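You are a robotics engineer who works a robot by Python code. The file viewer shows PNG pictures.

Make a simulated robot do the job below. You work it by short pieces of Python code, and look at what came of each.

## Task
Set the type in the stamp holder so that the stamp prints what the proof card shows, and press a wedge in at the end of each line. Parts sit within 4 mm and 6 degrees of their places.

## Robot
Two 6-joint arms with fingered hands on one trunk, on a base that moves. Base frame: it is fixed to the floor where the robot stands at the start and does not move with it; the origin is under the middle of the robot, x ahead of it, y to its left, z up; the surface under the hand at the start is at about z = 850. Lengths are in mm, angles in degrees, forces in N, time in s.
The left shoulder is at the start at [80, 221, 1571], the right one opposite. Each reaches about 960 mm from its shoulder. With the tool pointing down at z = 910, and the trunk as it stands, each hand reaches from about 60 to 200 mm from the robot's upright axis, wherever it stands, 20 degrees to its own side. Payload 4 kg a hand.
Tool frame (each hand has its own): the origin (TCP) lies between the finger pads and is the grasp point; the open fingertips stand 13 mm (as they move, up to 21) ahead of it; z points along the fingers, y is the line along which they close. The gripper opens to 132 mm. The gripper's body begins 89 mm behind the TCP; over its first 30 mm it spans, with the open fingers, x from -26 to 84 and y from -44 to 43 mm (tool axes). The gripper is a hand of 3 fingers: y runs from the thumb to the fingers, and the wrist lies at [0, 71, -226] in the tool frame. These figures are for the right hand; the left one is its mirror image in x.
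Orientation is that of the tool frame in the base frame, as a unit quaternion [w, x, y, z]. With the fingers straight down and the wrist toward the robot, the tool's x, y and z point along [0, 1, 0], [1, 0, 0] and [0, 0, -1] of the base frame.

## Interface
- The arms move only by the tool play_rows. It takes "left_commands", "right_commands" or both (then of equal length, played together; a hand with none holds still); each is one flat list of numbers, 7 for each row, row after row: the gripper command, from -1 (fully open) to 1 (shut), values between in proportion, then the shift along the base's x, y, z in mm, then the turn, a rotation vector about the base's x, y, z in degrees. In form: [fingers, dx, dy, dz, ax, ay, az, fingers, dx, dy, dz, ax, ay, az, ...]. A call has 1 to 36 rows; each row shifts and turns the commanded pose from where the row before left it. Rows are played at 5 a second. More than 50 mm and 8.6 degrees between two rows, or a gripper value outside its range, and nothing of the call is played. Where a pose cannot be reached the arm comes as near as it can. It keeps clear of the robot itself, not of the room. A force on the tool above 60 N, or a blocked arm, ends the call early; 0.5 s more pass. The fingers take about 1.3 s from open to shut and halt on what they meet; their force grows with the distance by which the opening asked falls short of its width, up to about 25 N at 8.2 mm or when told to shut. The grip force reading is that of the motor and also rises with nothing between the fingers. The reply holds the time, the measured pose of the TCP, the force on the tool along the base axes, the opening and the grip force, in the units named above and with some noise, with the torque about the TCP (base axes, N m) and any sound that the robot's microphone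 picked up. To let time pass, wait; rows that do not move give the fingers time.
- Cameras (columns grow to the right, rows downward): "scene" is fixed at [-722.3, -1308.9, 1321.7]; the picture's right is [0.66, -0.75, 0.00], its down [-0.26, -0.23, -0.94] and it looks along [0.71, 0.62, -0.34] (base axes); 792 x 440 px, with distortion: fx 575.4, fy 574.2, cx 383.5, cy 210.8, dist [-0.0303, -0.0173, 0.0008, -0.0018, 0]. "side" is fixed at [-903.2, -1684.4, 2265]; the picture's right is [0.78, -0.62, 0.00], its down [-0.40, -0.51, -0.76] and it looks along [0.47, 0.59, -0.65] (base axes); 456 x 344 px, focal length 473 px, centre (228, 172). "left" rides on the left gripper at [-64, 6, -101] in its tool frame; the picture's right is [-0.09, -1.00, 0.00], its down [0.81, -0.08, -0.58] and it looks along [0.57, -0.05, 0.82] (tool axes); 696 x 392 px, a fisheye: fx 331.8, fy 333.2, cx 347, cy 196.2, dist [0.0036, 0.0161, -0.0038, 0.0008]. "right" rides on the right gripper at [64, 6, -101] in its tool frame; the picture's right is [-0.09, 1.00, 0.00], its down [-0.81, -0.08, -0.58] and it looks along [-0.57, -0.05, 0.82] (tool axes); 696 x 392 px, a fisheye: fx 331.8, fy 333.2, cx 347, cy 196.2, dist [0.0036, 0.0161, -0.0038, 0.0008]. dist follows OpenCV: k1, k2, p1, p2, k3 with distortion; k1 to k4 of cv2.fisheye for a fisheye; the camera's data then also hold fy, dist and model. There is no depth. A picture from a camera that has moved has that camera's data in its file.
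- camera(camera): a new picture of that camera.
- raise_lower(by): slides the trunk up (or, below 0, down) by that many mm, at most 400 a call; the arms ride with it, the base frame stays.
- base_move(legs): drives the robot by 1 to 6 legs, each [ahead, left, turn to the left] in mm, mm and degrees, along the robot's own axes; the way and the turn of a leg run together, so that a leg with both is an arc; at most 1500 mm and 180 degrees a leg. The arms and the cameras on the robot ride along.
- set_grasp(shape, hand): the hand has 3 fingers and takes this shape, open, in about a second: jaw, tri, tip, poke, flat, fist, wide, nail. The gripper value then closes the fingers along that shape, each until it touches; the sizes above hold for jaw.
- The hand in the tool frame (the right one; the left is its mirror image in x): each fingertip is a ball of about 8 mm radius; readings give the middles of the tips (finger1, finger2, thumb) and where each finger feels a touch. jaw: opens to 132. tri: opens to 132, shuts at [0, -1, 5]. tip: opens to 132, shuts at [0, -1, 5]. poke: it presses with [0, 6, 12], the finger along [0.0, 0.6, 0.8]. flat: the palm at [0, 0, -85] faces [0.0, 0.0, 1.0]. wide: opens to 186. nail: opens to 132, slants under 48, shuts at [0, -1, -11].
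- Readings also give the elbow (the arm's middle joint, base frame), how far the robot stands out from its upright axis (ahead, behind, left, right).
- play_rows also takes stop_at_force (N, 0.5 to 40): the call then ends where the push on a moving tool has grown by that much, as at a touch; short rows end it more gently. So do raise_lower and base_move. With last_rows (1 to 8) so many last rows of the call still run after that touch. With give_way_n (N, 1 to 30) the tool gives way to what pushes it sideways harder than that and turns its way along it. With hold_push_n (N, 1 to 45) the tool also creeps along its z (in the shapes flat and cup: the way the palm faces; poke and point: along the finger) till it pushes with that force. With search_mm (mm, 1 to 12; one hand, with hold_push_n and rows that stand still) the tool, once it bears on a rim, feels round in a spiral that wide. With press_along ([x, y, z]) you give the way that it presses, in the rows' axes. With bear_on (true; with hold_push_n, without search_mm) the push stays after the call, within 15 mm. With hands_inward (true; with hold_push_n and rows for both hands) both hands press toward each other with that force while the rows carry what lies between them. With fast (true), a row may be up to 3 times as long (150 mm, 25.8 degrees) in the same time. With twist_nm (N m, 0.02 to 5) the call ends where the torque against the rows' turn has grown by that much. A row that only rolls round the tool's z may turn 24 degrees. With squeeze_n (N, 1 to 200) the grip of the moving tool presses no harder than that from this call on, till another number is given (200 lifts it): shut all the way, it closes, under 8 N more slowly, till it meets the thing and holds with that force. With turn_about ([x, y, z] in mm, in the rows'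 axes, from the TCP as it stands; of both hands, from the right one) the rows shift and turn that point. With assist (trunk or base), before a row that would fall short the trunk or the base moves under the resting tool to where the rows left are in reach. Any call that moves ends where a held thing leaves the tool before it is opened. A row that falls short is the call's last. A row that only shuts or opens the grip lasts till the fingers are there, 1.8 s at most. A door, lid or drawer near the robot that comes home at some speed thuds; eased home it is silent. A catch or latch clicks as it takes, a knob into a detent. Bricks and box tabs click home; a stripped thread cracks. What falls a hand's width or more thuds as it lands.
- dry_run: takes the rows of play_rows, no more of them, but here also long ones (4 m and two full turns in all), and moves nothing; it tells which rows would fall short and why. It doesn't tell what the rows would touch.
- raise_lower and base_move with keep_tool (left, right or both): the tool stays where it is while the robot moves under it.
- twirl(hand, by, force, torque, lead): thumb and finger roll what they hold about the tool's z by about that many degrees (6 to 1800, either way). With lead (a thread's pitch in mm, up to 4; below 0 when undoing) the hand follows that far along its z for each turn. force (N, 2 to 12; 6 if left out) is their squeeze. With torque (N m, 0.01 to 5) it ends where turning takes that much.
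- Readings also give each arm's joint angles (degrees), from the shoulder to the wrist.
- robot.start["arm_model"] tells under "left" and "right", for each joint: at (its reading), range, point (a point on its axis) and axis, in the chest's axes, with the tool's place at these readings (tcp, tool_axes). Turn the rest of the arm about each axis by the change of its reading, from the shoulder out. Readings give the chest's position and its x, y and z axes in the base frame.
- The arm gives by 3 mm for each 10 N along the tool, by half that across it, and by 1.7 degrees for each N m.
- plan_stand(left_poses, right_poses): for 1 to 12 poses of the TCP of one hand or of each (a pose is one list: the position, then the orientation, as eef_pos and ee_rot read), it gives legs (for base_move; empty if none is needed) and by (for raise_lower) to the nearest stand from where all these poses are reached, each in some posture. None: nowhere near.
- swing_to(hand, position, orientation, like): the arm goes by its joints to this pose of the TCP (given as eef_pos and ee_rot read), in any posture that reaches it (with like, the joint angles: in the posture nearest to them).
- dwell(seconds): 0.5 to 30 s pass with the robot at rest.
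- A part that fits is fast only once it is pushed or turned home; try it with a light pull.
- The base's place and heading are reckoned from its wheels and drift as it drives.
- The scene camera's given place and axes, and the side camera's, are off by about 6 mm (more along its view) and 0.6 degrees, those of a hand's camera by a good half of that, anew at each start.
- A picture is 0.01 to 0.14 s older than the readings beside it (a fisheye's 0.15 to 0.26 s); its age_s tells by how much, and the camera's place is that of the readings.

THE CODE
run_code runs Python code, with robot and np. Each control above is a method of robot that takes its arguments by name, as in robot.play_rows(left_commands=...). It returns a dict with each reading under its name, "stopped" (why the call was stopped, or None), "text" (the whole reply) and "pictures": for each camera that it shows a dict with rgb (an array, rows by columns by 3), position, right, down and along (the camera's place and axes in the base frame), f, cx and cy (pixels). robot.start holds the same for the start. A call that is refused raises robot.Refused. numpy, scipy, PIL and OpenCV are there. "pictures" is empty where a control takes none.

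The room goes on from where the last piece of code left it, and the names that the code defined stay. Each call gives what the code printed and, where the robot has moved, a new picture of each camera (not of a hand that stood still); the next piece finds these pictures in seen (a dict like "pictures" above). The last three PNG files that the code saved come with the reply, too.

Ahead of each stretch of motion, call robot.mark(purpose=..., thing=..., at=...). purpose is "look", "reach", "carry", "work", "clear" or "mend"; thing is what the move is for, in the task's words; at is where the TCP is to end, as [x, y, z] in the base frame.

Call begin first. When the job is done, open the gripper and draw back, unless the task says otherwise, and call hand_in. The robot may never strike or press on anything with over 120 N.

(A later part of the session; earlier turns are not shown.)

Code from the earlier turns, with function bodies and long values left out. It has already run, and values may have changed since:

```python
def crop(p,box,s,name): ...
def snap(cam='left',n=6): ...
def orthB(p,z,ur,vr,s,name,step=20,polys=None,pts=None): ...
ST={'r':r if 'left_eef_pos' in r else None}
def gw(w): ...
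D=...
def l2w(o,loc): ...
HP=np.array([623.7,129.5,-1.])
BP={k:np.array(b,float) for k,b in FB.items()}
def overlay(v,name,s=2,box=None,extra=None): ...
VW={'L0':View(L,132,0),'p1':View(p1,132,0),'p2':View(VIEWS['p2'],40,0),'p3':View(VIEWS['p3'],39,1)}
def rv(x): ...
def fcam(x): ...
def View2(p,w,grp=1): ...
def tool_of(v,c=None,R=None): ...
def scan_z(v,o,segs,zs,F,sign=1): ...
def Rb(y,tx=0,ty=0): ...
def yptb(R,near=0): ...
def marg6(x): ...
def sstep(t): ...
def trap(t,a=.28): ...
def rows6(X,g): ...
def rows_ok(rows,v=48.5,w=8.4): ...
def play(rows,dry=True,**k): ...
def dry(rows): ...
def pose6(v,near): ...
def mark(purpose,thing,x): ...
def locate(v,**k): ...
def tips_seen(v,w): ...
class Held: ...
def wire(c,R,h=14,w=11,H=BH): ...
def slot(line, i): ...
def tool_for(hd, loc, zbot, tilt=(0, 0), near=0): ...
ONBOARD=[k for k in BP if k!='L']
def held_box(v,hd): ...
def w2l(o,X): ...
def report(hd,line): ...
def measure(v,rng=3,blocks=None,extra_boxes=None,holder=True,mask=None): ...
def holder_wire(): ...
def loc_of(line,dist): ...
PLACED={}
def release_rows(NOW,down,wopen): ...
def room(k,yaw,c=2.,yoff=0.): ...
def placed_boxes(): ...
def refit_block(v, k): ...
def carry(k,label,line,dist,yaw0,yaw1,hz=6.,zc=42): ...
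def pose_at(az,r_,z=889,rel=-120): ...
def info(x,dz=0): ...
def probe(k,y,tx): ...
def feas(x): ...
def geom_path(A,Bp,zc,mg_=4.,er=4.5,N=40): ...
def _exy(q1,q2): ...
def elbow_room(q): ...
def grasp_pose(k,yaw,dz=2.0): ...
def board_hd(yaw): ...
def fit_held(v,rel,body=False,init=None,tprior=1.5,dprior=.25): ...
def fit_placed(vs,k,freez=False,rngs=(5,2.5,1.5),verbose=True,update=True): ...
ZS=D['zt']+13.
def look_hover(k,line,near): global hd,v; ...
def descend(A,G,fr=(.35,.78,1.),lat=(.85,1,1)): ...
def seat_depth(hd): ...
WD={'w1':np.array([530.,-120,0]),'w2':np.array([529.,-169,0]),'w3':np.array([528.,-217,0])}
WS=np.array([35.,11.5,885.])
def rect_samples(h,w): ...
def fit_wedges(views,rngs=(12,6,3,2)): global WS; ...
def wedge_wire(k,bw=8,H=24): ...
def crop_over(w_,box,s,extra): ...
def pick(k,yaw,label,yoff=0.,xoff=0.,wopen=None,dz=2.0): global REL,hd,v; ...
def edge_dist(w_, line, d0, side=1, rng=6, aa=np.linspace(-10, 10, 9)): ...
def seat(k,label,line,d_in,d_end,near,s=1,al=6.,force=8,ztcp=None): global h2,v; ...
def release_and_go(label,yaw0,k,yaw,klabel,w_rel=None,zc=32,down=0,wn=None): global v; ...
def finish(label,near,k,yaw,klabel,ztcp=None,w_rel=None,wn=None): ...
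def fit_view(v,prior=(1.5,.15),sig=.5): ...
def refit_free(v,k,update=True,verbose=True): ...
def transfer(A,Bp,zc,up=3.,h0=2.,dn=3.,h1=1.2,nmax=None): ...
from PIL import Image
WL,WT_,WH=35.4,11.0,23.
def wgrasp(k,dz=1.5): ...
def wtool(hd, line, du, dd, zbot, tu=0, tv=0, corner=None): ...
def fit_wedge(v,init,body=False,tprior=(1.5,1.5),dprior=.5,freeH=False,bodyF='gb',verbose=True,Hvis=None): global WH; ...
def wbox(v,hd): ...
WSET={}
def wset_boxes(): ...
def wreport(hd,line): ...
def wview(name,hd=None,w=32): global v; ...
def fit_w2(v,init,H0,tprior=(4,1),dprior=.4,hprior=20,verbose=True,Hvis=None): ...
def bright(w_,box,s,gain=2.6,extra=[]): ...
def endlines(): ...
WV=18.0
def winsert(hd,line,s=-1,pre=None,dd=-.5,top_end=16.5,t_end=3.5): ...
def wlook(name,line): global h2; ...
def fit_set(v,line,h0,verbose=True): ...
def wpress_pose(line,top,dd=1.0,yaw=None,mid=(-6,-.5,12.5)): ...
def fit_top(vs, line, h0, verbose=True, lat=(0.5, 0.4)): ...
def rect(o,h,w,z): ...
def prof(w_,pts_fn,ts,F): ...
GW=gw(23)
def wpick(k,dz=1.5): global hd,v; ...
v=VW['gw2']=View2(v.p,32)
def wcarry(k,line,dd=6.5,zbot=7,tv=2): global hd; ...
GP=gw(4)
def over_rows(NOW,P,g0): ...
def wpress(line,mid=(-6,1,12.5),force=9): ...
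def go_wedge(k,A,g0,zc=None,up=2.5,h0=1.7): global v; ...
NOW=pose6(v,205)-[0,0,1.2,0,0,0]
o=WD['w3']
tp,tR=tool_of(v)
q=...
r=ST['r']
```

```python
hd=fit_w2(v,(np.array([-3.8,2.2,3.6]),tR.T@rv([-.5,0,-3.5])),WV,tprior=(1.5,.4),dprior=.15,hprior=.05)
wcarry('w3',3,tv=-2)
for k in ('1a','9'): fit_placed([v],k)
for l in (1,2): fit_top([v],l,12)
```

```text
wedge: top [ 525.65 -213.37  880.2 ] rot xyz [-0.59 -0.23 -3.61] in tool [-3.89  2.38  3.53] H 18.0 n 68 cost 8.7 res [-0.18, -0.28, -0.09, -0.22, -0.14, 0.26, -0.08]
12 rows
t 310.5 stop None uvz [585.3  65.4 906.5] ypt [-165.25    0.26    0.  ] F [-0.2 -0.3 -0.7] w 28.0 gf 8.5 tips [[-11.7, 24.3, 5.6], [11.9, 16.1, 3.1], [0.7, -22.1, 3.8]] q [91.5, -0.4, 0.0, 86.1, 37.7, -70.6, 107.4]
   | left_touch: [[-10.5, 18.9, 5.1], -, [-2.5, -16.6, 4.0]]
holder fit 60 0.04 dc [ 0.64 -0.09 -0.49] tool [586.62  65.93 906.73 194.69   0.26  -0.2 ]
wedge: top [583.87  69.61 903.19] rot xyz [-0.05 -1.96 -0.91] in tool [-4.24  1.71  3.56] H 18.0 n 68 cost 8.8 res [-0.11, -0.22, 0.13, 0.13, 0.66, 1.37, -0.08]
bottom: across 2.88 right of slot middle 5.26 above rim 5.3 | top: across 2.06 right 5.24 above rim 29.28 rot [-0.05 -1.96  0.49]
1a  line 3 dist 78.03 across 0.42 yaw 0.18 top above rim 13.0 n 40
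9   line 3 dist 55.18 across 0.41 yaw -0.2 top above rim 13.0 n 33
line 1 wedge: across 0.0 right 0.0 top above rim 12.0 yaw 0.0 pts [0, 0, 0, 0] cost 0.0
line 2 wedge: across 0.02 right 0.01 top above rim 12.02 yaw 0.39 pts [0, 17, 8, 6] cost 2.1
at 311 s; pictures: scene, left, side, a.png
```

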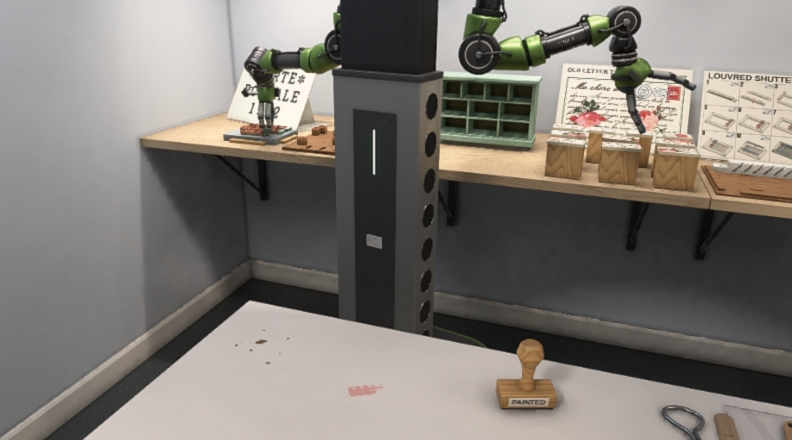

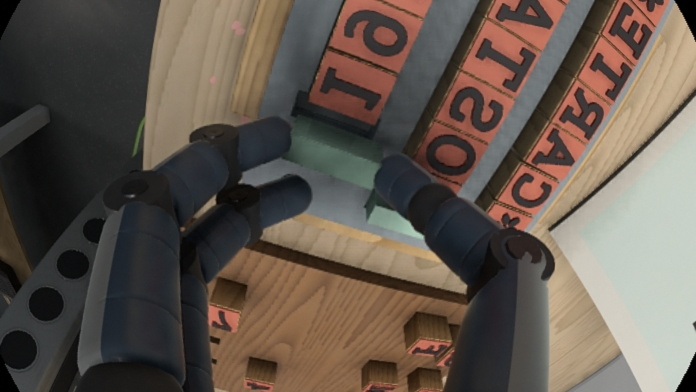

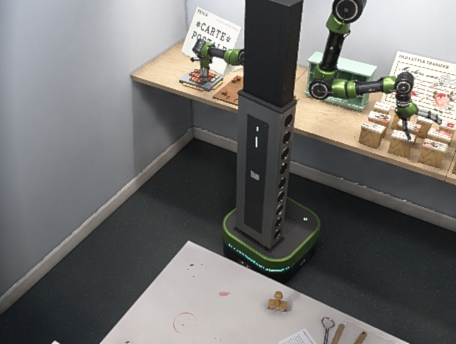

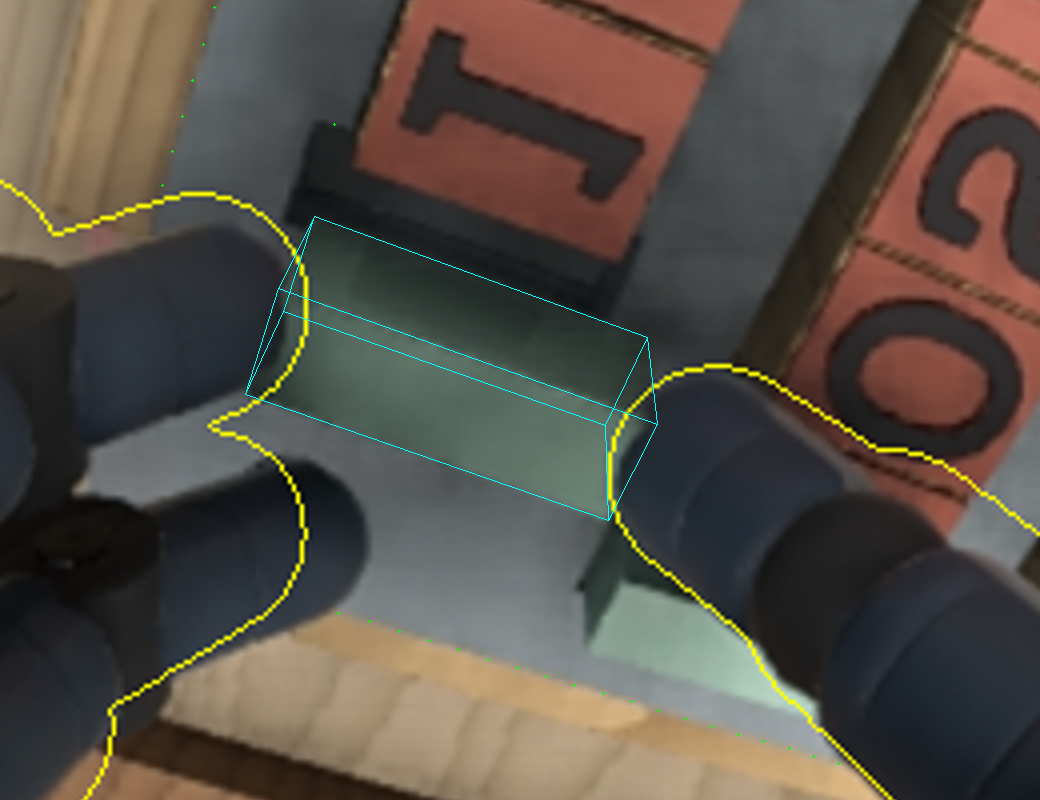

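```python
X=winsert(hd,3,s=-1,pre=[(-1.6,2.8,4.2,4.5)],dd=0.,top_end=16.,t_end=3.5)
X=np.vstack([X[:-1],wtool(hd,3,-.9,0,-6.5,0,-5,corner=(-1,0)),wtool(hd,3,-.3,0,-9,0,-3.5,corner=(-1,0))]); rows=rows6(X,GW)
if dry(rows):
    mark('carry','wedge',X[-1]); r=play(rows,stop_at_force=6); wlook('sw3',3); print('aim',X[-1].round(2))
```

```text
t 313.0 stop None uvz [582.7  69.5 894.8] ypt [-165.65   -1.44    0.29] F [0.1 0.8 0.7] w 27.9 gf 8.1 tips [[-11.7, 24.3, 5.6], [11.9, 16.1, 3.1], [-0.1, -22.9, 4.0]] q [93.0, 0.7, 0.0, 82.4, 40.5, -69.7, 103.7]
   | left_touch: [[-10.4, 18.6, 5.0], -, [-2.1, -16.2, 3.5]]
holder fit 36 0.04 dc [-0.85  0.49 -0.33] tool [583.22  70.66 895.23 194.15  -1.46   0.34]
wedge: top [580.66  74.38 891.62] rot xyz [ 1.99 -3.66 -1.59] in tool [-4.25  1.66  3.55] H 18.0 n 49 cost 4.6 res [-0.04, -0.05, 0.05, -0.14, 0.21, 0.9, -0.26]
bottom: across 0.27 right of slot middle -0.27 above rim -6.23 | top: across -1.26 right 0.56 above rim 17.71 rot [ 1.99 -3.66 -0.2 ]
aim [582.76  71.24 893.56 194.21  -1.24   0.16]
at 313 s; pictures: scene, left, side, a.png, b.png
```

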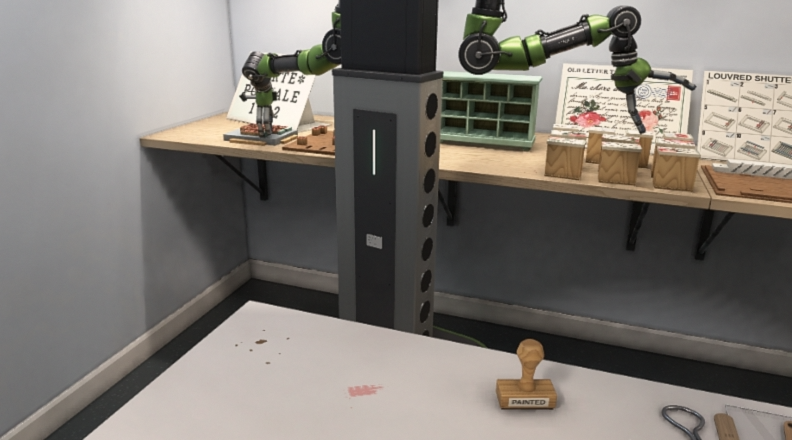

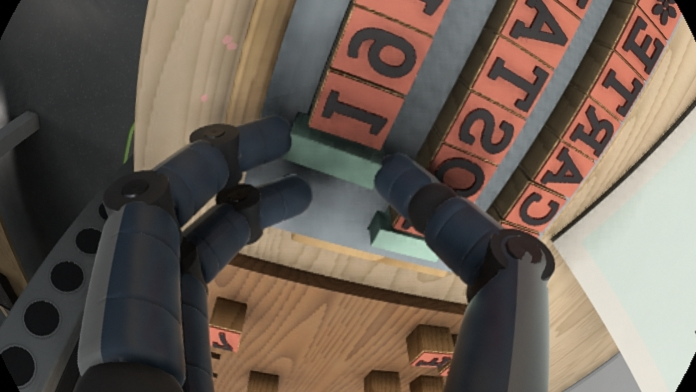

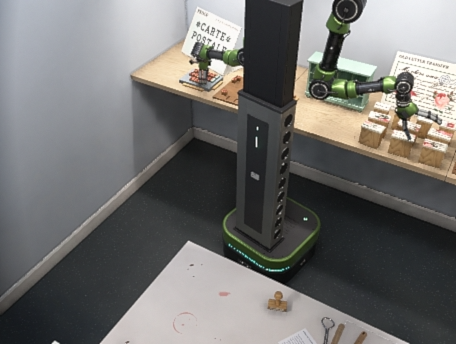

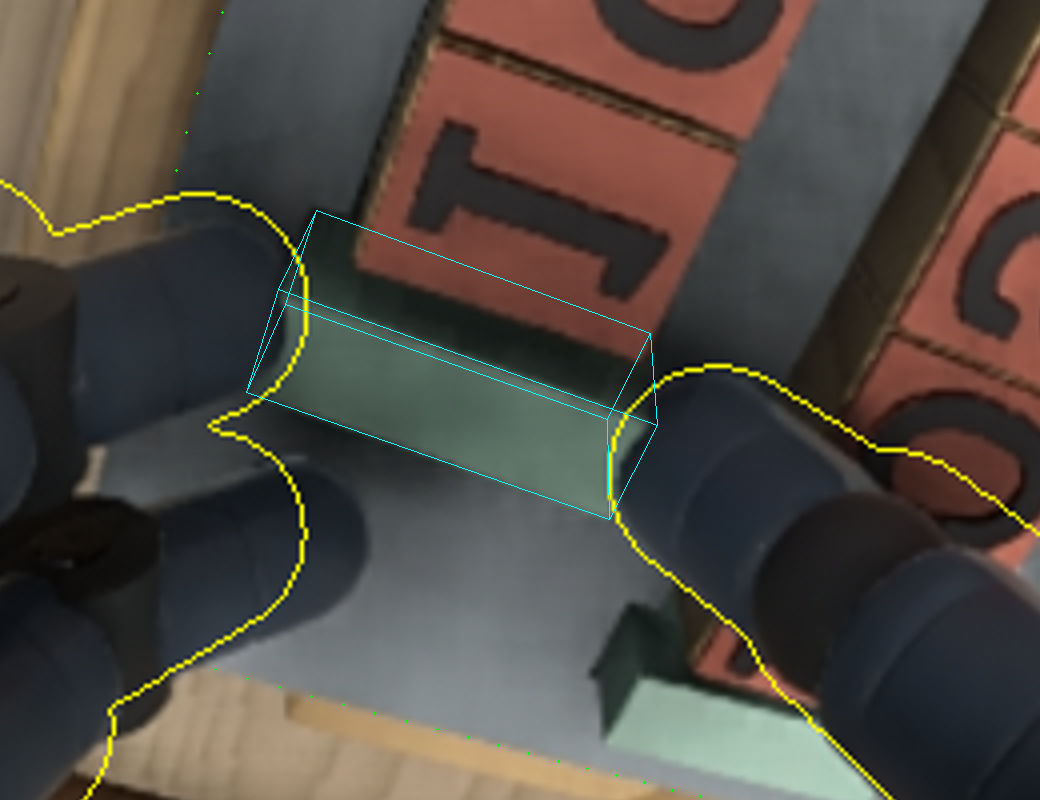

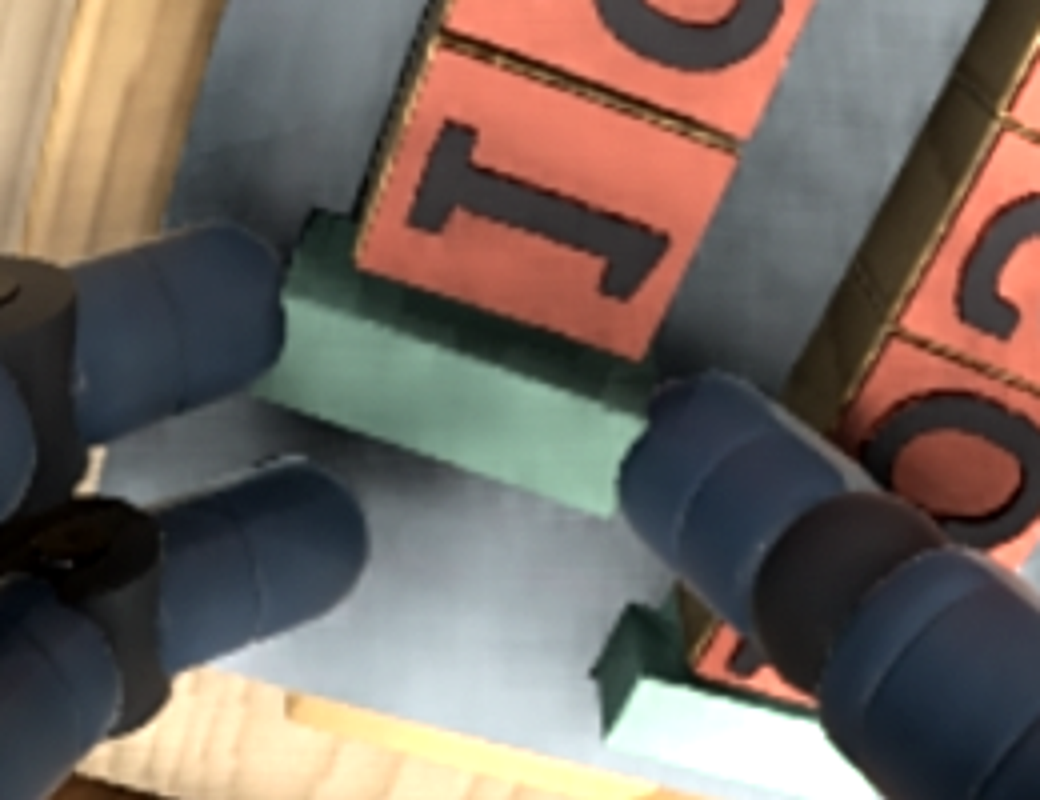

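```python
NOW=pose6(v,193); rows=[[gw(37),0,0,0,0,0,0]]
P=wpress_pose(3,20.5,dd=.8,mid=(-6,1,12.5)); r2=over_rows(NOW,P,gw(37))
if dry(rows+r2):
    mark('clear','wedge',NOW); r=play(rows)
    mark('reach','wedge',P); r=play(r2,squeeze_n=200)
    wview('pw3',None,w=6); x_,ex=fit_top([v],3,12); bright(v,(270,70,420,180),7,1.8,ex).save('a.png')
```

```text
t 314.0 stop None uvz [580.6  69.2 894.4] ypt [-165.65   -1.49    0.4 ] F [-0.7 -0.5 -0.2] w 35.2 gf 0.2 tips [[-12.3, 26.7, 5.0], [11.6, 21.1, 3.5], [1.0, -25.9, 4.2]] q [93.1, 0.7, 0.0, 82.4, 40.5, -69.8, 103.7]
   | left_touch: [-, -, [5.1, -33.9, 7.6]]
t 315.6 stop None uvz [585.1  69.5 905.3] ypt [-154.57    2.13    0.22] F [ 0.8  0.2 -0.3] w 6.7 gf 4.5 tips [[-12.4, 10.6, 5.3], [11.4, 9.9, 5.4], [0.0, -13.1, 4.1]] q [89.8, -0.8, 0.0, 86.8, 32.6, -64.5, 119.3]
holder fit 65 0.07 dc [-1.26 -0.76 -1.34] tool [585.3   68.27 905.54 205.31   2.07   0.14]
line 3 wedge: across -0.77 right -0.2 top above rim 11.71 yaw -0.01 pts [1, 8, 6, 18] cost 7.0
at 316 s; pictures: scene, left, side, a.png
```

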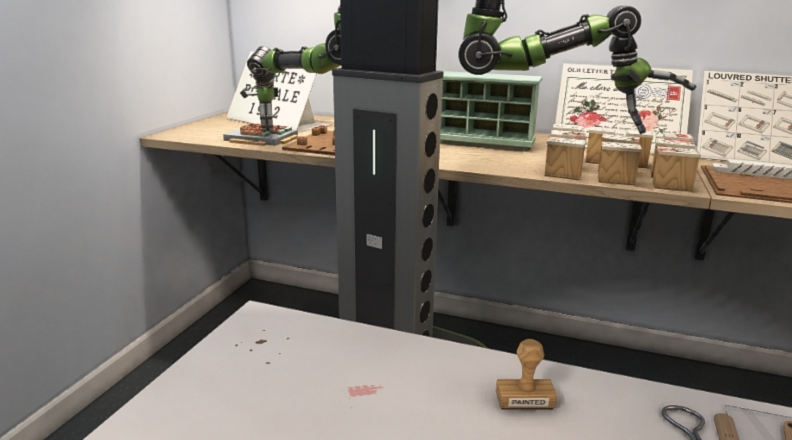

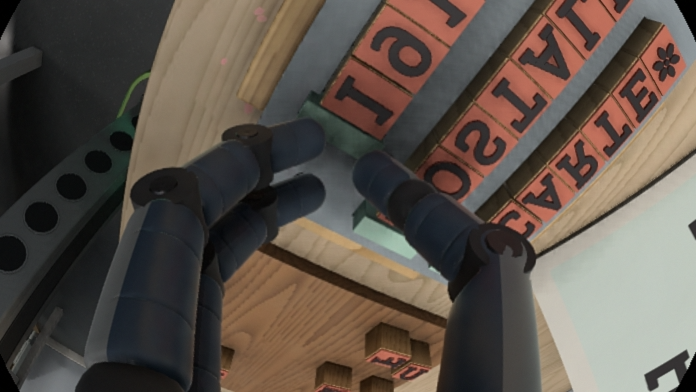

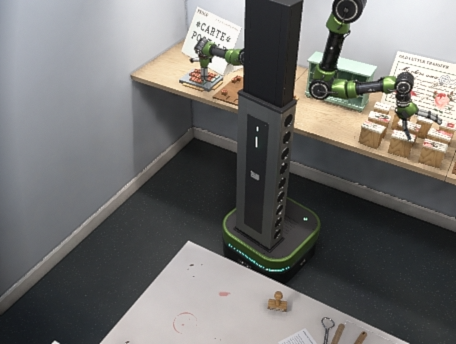

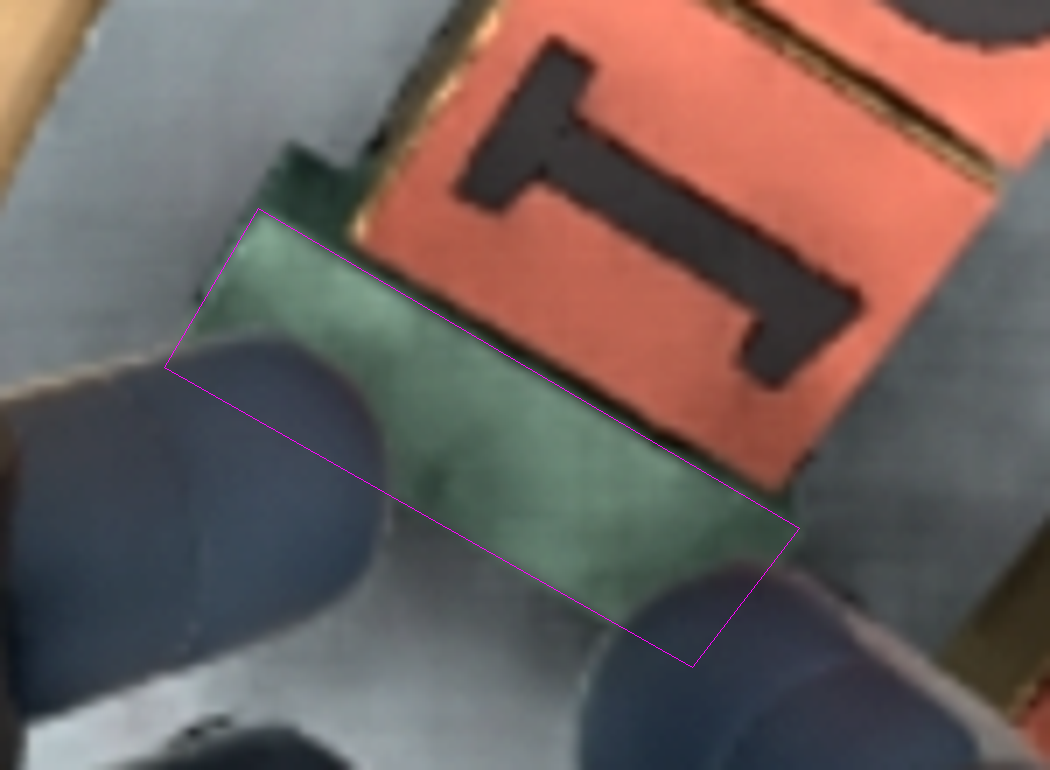

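```python
r=wpress(3,mid=(-6,0,13.5),force=10)
wview('qw3',None,w=4); x_,ex=fit_top([v],3,12); bright(v,(270,70,420,180),7,1.8,ex).save('a.png')
```

```text
t 317.5 stop stopped in row 7 (left hand): the force on the tool changed by as much as was asked; the commanded pose now lies on the row's line, as far along as the tool got uvz [585.3  70.9 900.7] ypt [-154.68    1.49   -0.03] F [ 0.3 -0.8  2.1] w 4.4 gf 0.0 tips [[-11.6, 9.7, 4.7], [11.4, 9.9, 5.4], [0.2, -9.8, 4.3]] q [89.9, -0.7, 0.0, 85.8, 33.5, -63.6, 118.2]
   | left_touch: [-, -, [-0.6, -10.8, 13.8]]
   | heard: snap
holder fit 64 0.09 dc [-0.22 -1.19 -0.22] tool [586.64  69.23 901.52 205.21   1.57   0.  ]
line 3 wedge: across -0.32 right -0.02 top above rim 11.19 yaw 0.09 pts [0, 1, 5, 12] cost 5.6
at 318 s; pictures: scene, left, side, a.png
```

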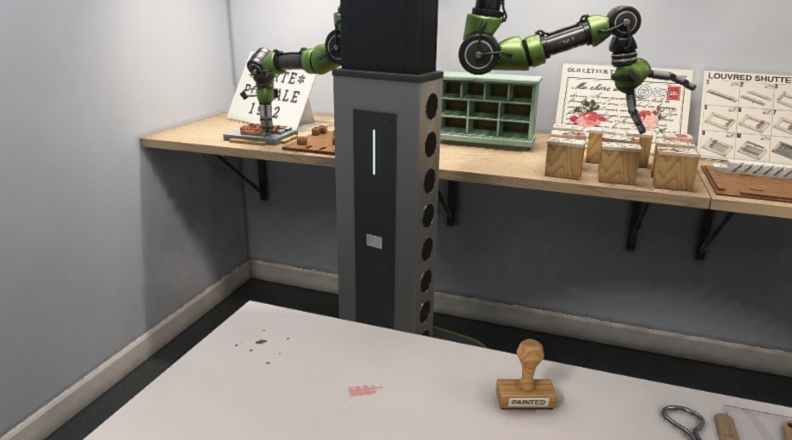

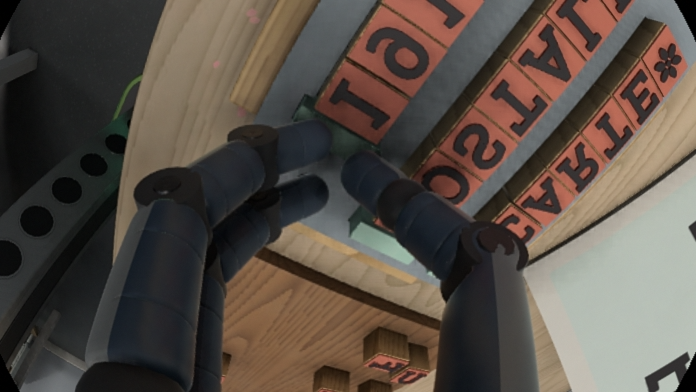

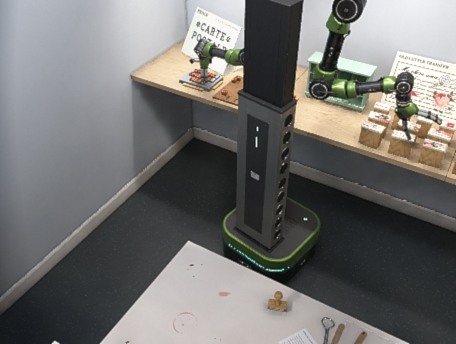

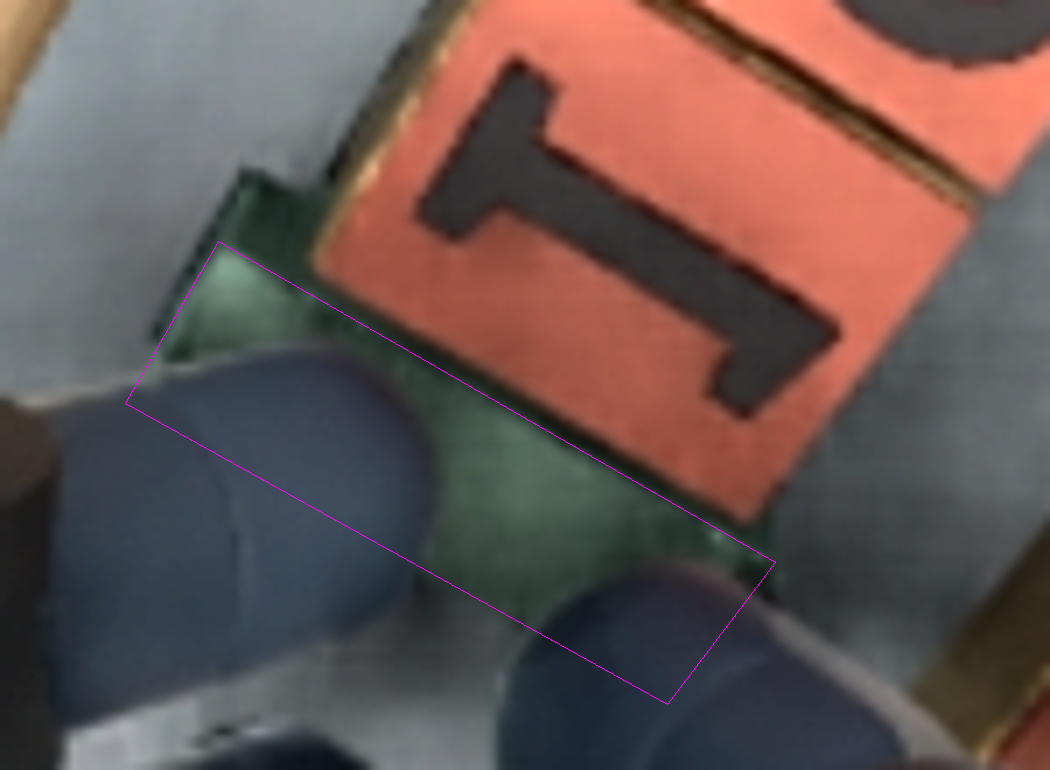

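```python
NOW=pose6(v,205); E=np.array([590,115,1045,185,2,0.])
for ty in (-20,20):
    x=E+[0,0,0,0,0,ty]; R=Rb(*x[3:]); print(ty,'fingers',R[:,2].round(2),'cam',(x[:3]+R@[-64,6,-101]).round(0),info(x))
E[5]=20 if Rb(185,2,20)[1,2]>0 else -20
n=8; t=np.arange(n+1)/n; X=NOW+(E-NOW)*sstep((t-.1)/.9)[:,None]; X[:,2]=NOW[2]+(E[2]-NOW[2])*sstep(t); print(X.round(1),[info(x) for x in X])
rows=rows6(X,[GP,GP,.4,0,-.5,-1,-1,-1]); print(rows_ok(rows),dry(rows))
```

```text
-20 fingers [-0.06  0.34 -0.94] cam [ 586.  140. 1162.] (19, 131)
20 fingers [-0.   -0.34 -0.94] cam [ 578.  209. 1118.] (11, 231)
[[ 586.6   69.2  901.5  205.2    1.6    0. ]
 [ 586.6   69.3  907.7  205.2    1.6   -0. ]
 [ 586.9   72.6  923.9  203.7    1.6   -1.5]
 [ 587.4   79.4  946.9  200.7    1.7   -4.5]
 [ 588.    88.3  973.3  196.8    1.7   -8.3]
 [ 588.7   97.8  999.6  192.6    1.8  -12.5]
 [ 589.4  106.4 1022.6  188.8    1.9  -16.2]
 [ 589.8  112.6 1038.8  186.1    2.   -18.9]
 [ 590.   115.  1045.   185.     2.   -20. ]] [(18, 135), (18, 134), (18, 133), (19, 132), (19, 132), (19, 131), (19, 131), (19, 131), (19, 131)]
True True
at 318 s; pictures: scene, side
```

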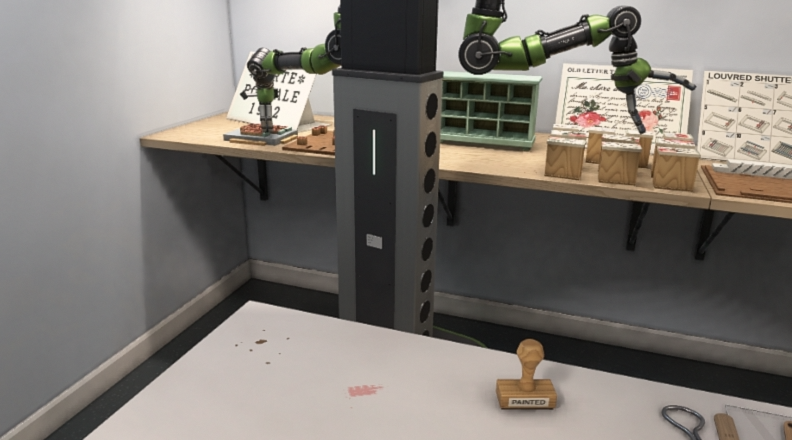

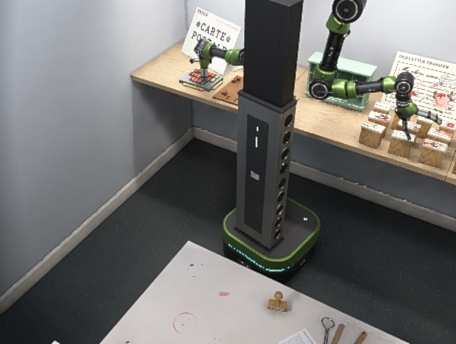

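```python
mark('clear','stamp holder',E); r=play(rows)
WSET[3]=12.
v=VW['end']=View2(snap()[0],100)
for rng in (6,4,2.5,2): n=measure(v,rng,blocks=[],extra_boxes=placed_boxes()+wset_boxes()); e=fit_view(v)
print(n,e,pose6(v,185).round(1))
for k in sorted(PLACED,key=lambda k:PLACED[k]): fit_placed([v],k,rngs=(2.5,1.5,1.2),update=False)
for l in (1,2,3): fit_top([v],l,12)
im=orthB(v.asp(),ZS,(545,720),(5,230),5,'a.png',step=1000)
from PIL import ImageOps
ImageOps.mirror(im).save('b.png')
```

```text
t 319.8 stop None uvz [ 587.3  114.2 1044.6] ypt [-174.8     2.64  -20.04] F [ 0.4  0.4 -0.3] w 131.6 gf 0.0 tips [[-12.0, 73.5, 5.0], [12.4, 73.4, 5.1], [0.0, -75.4, 3.7]] q [88.6, -2.1, 0.0, 109.2, 30.2, -78.1, 102.6]
161 0.06540814567337275 [ 588.4  113.8 1044.4  185.2    2.6  -20.2]
*a  line 1 dist 10.68 across 0.45 yaw 0.06 top above rim 13.0 n 38
E2  line 1 dist 32.2 across 0.51 yaw 0.03 top above rim 13.0 n 28
T1  line 1 dist 56.1 across 0.6 yaw 0.09 top above rim 13.0 n 27
R   line 1 dist 76.29 across 0.52 yaw 0.44 top above rim 13.0 n 25
A1  line 1 dist 98.61 across 0.38 yaw 0.11 top above rim 13.0 n 20
C   line 1 dist 122.15 across -0.02 yaw 0.35 top above rim 13.0 n 38
*b  line 1 dist 145.46 across 0.24 yaw 0.46 top above rim 13.0 n 40
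E1  line 2 dist 10.78 across -0.12 yaw 0.07 top above rim 13.0 n 37
L   line 2 dist 32.24 across -0.28 yaw 0.37 top above rim 13.0 n 30
A2  line 2 dist 56.06 across -0.35 yaw -0.33 top above rim 13.0 n 27
T2  line 2 dist 76.24 across -0.22 yaw -0.03 top above rim 13.0 n 27
S   line 2 dist 100.11 across 0.14 yaw 0.1 top above rim 13.0 n 30
O   line 2 dist 122.2 across 0.09 yaw 0.26 top above rim 13.0 n 25
P   line 2 dist 144.01 across 0.09 yaw 0.46 top above rim 13.0 n 38
2   line 3 dist 10.72 across 0.03 yaw -0.08 top above rim 13.0 n 40
1b  line 3 dist 34.18 across 0.01 yaw 0.16 top above rim 13.0 n 30
9   line 3 dist 55.91 across 0.42 yaw -0.11 top above rim 13.0 n 37
1a  line 3 dist 78.49 across 0.4 yaw 0.1 top above rim 13.0 n 40
line 1 wedge: across 0.01 right 0.02 top above rim 11.9 yaw 0.11 pts [8, 18, 8, 18] cost 2.0
line 2 wedge: across 0.06 right 0.01 top above rim 11.72 yaw 0.16 pts [8, 18, 8, 18] cost 1.9
line 3 wedge: across 0.08 right 0.05 top above rim 12.05 yaw -0.04 pts [8, 18, 8, 18] cost 2.2
at 320 s; pictures: scene, left, side, a.png, b.png
```

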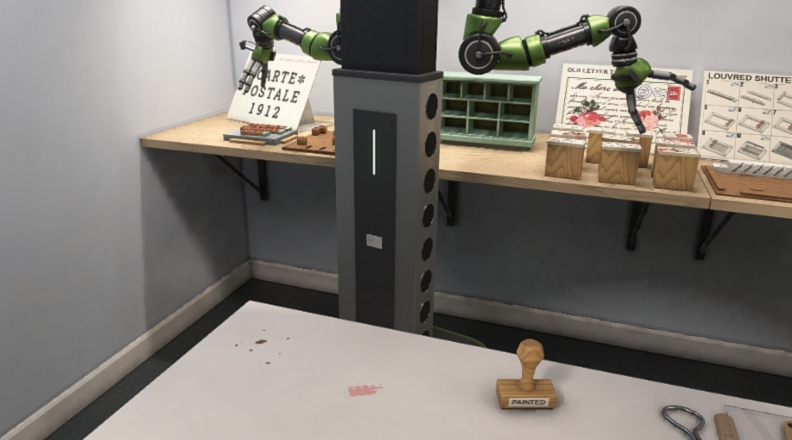

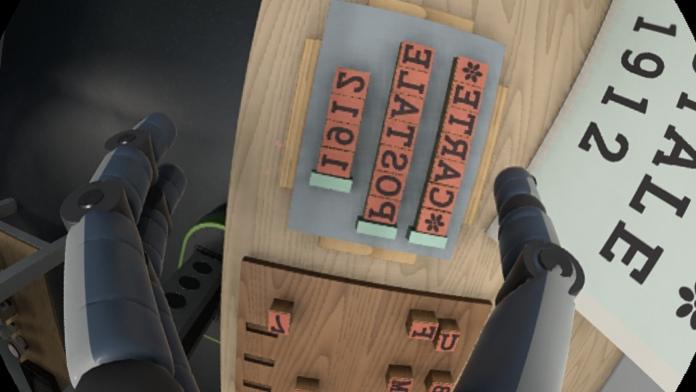

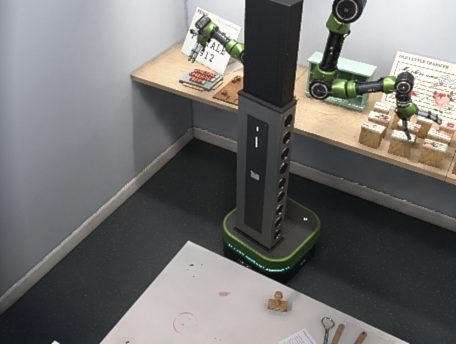

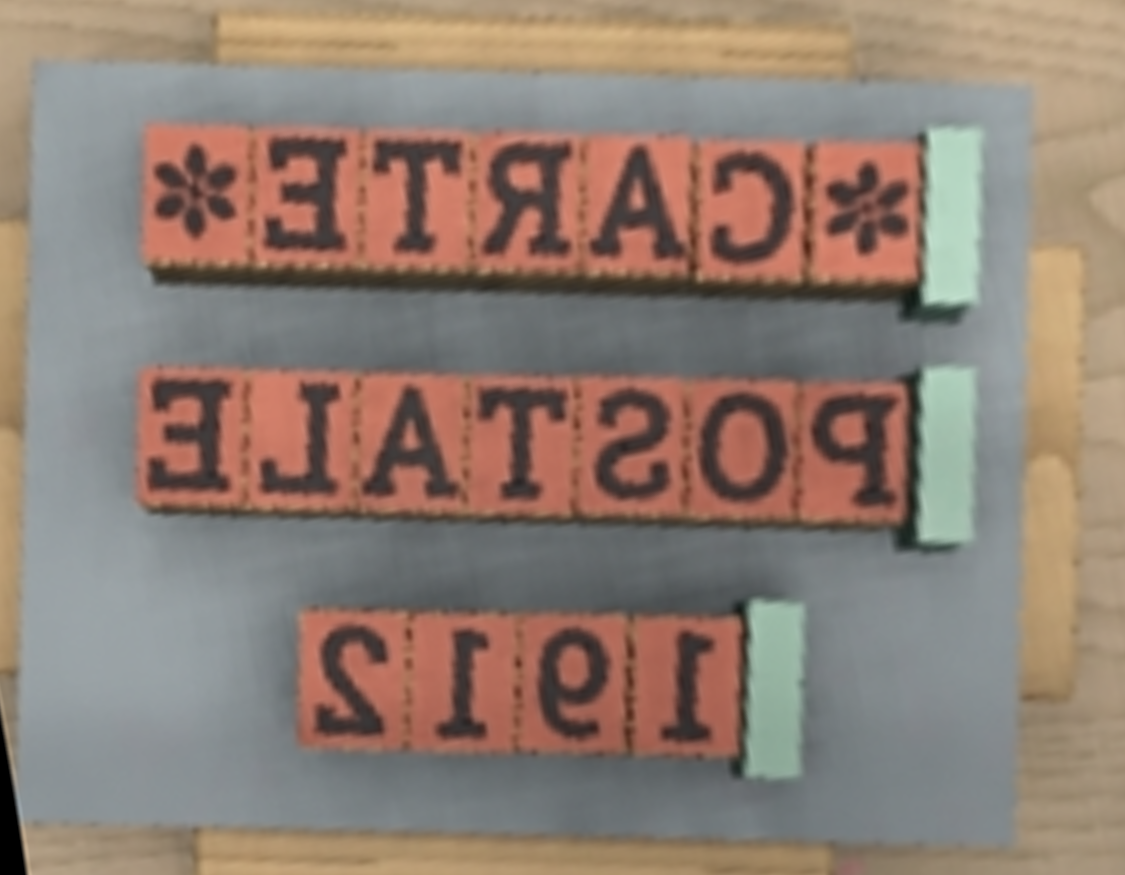

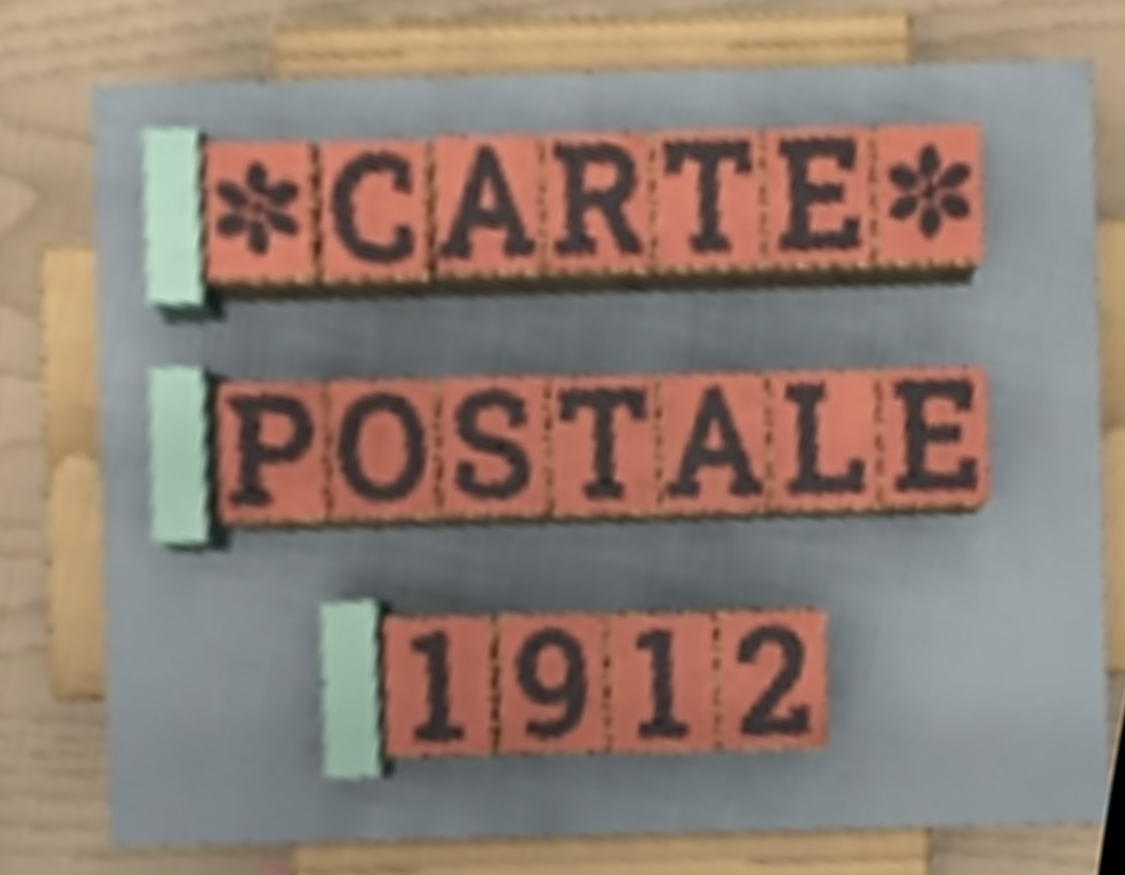

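```python
c=l2w(HP,[*loc_of(2,99.7),0])
a=ImageOps.mirror(orthB(VW['iC'].asp(),ZS+.6,(c[0]-18,c[0]+18),(c[1]-14,c[1]+14),18,None,step=10000))
b=ImageOps.mirror(orthB(VW['i1a'].asp(),ZS+.6,(c[0]-18,c[0]+18),(c[1]-14,c[1]+14),18,None,step=10000))
o=Image.new('RGB',(a.width*2,a.height)); o.paste(a,(0,0)); o.paste(b,(a.width,0)); o.save('a.png')
sc=robot.camera(camera='scene')['pictures']['scene']; crop(sc,(215,40,345,165),8,'b.png')
print(orthB(v.asp(),D['zb'],(490,790),(-200,10),3,'c.png',step=50,pts=[BP[k] for k in ONBOARD]).size)
```

```text
(630, 900)
at 320 s; pictures: a.png, b.png, c.png
```

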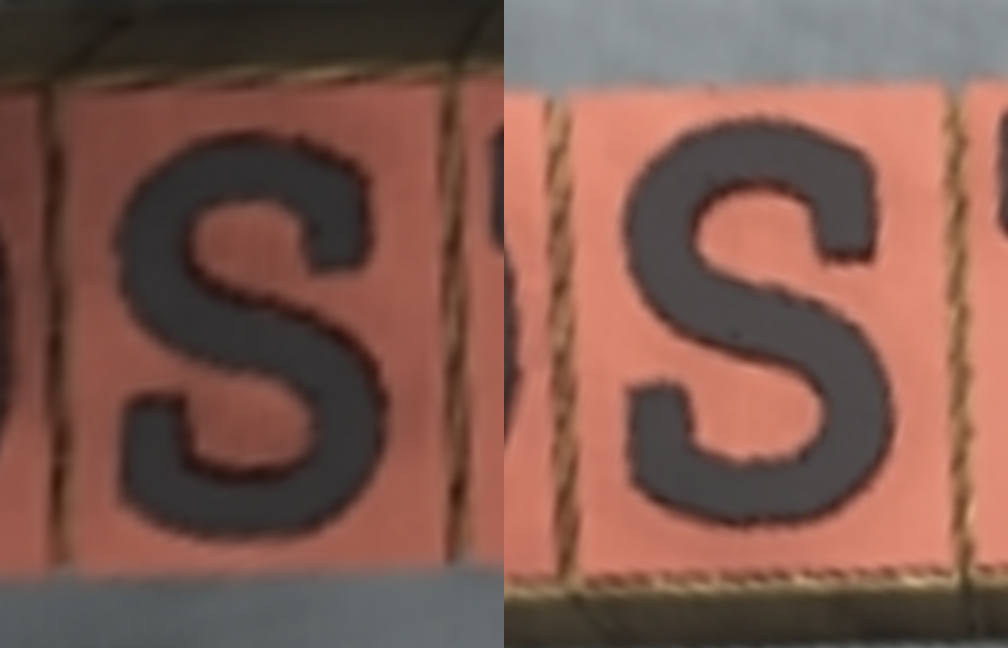

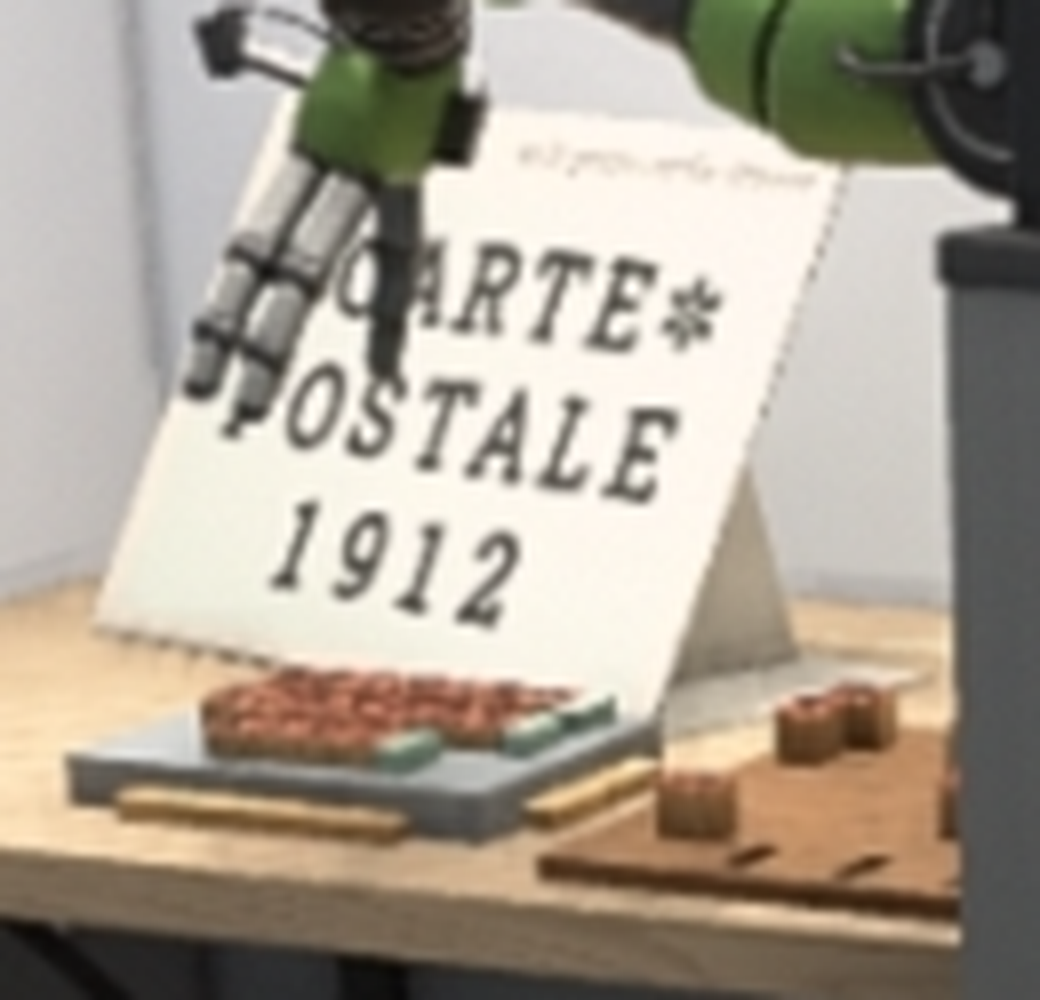

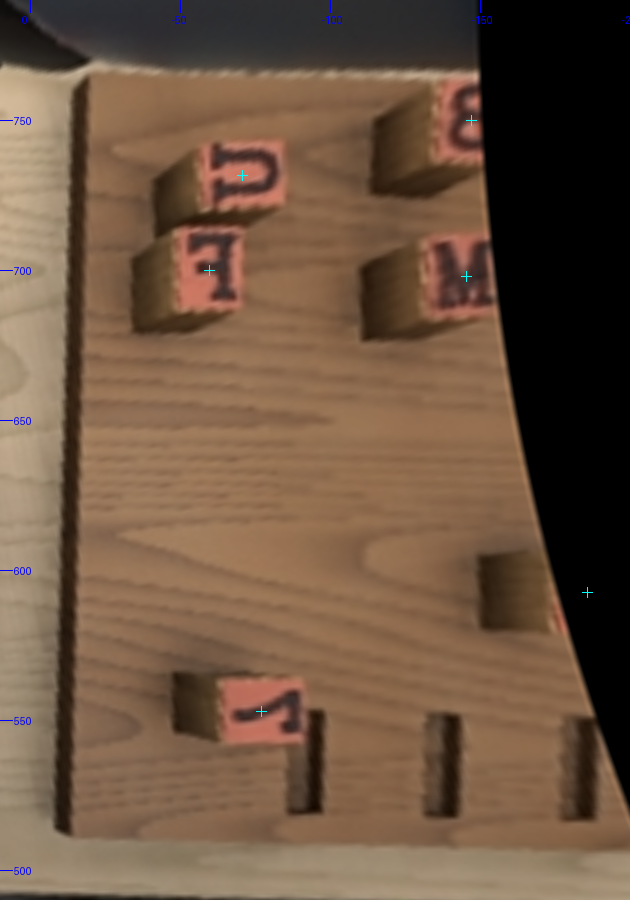

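Request:
hand_in()

```text
Handed in.
```

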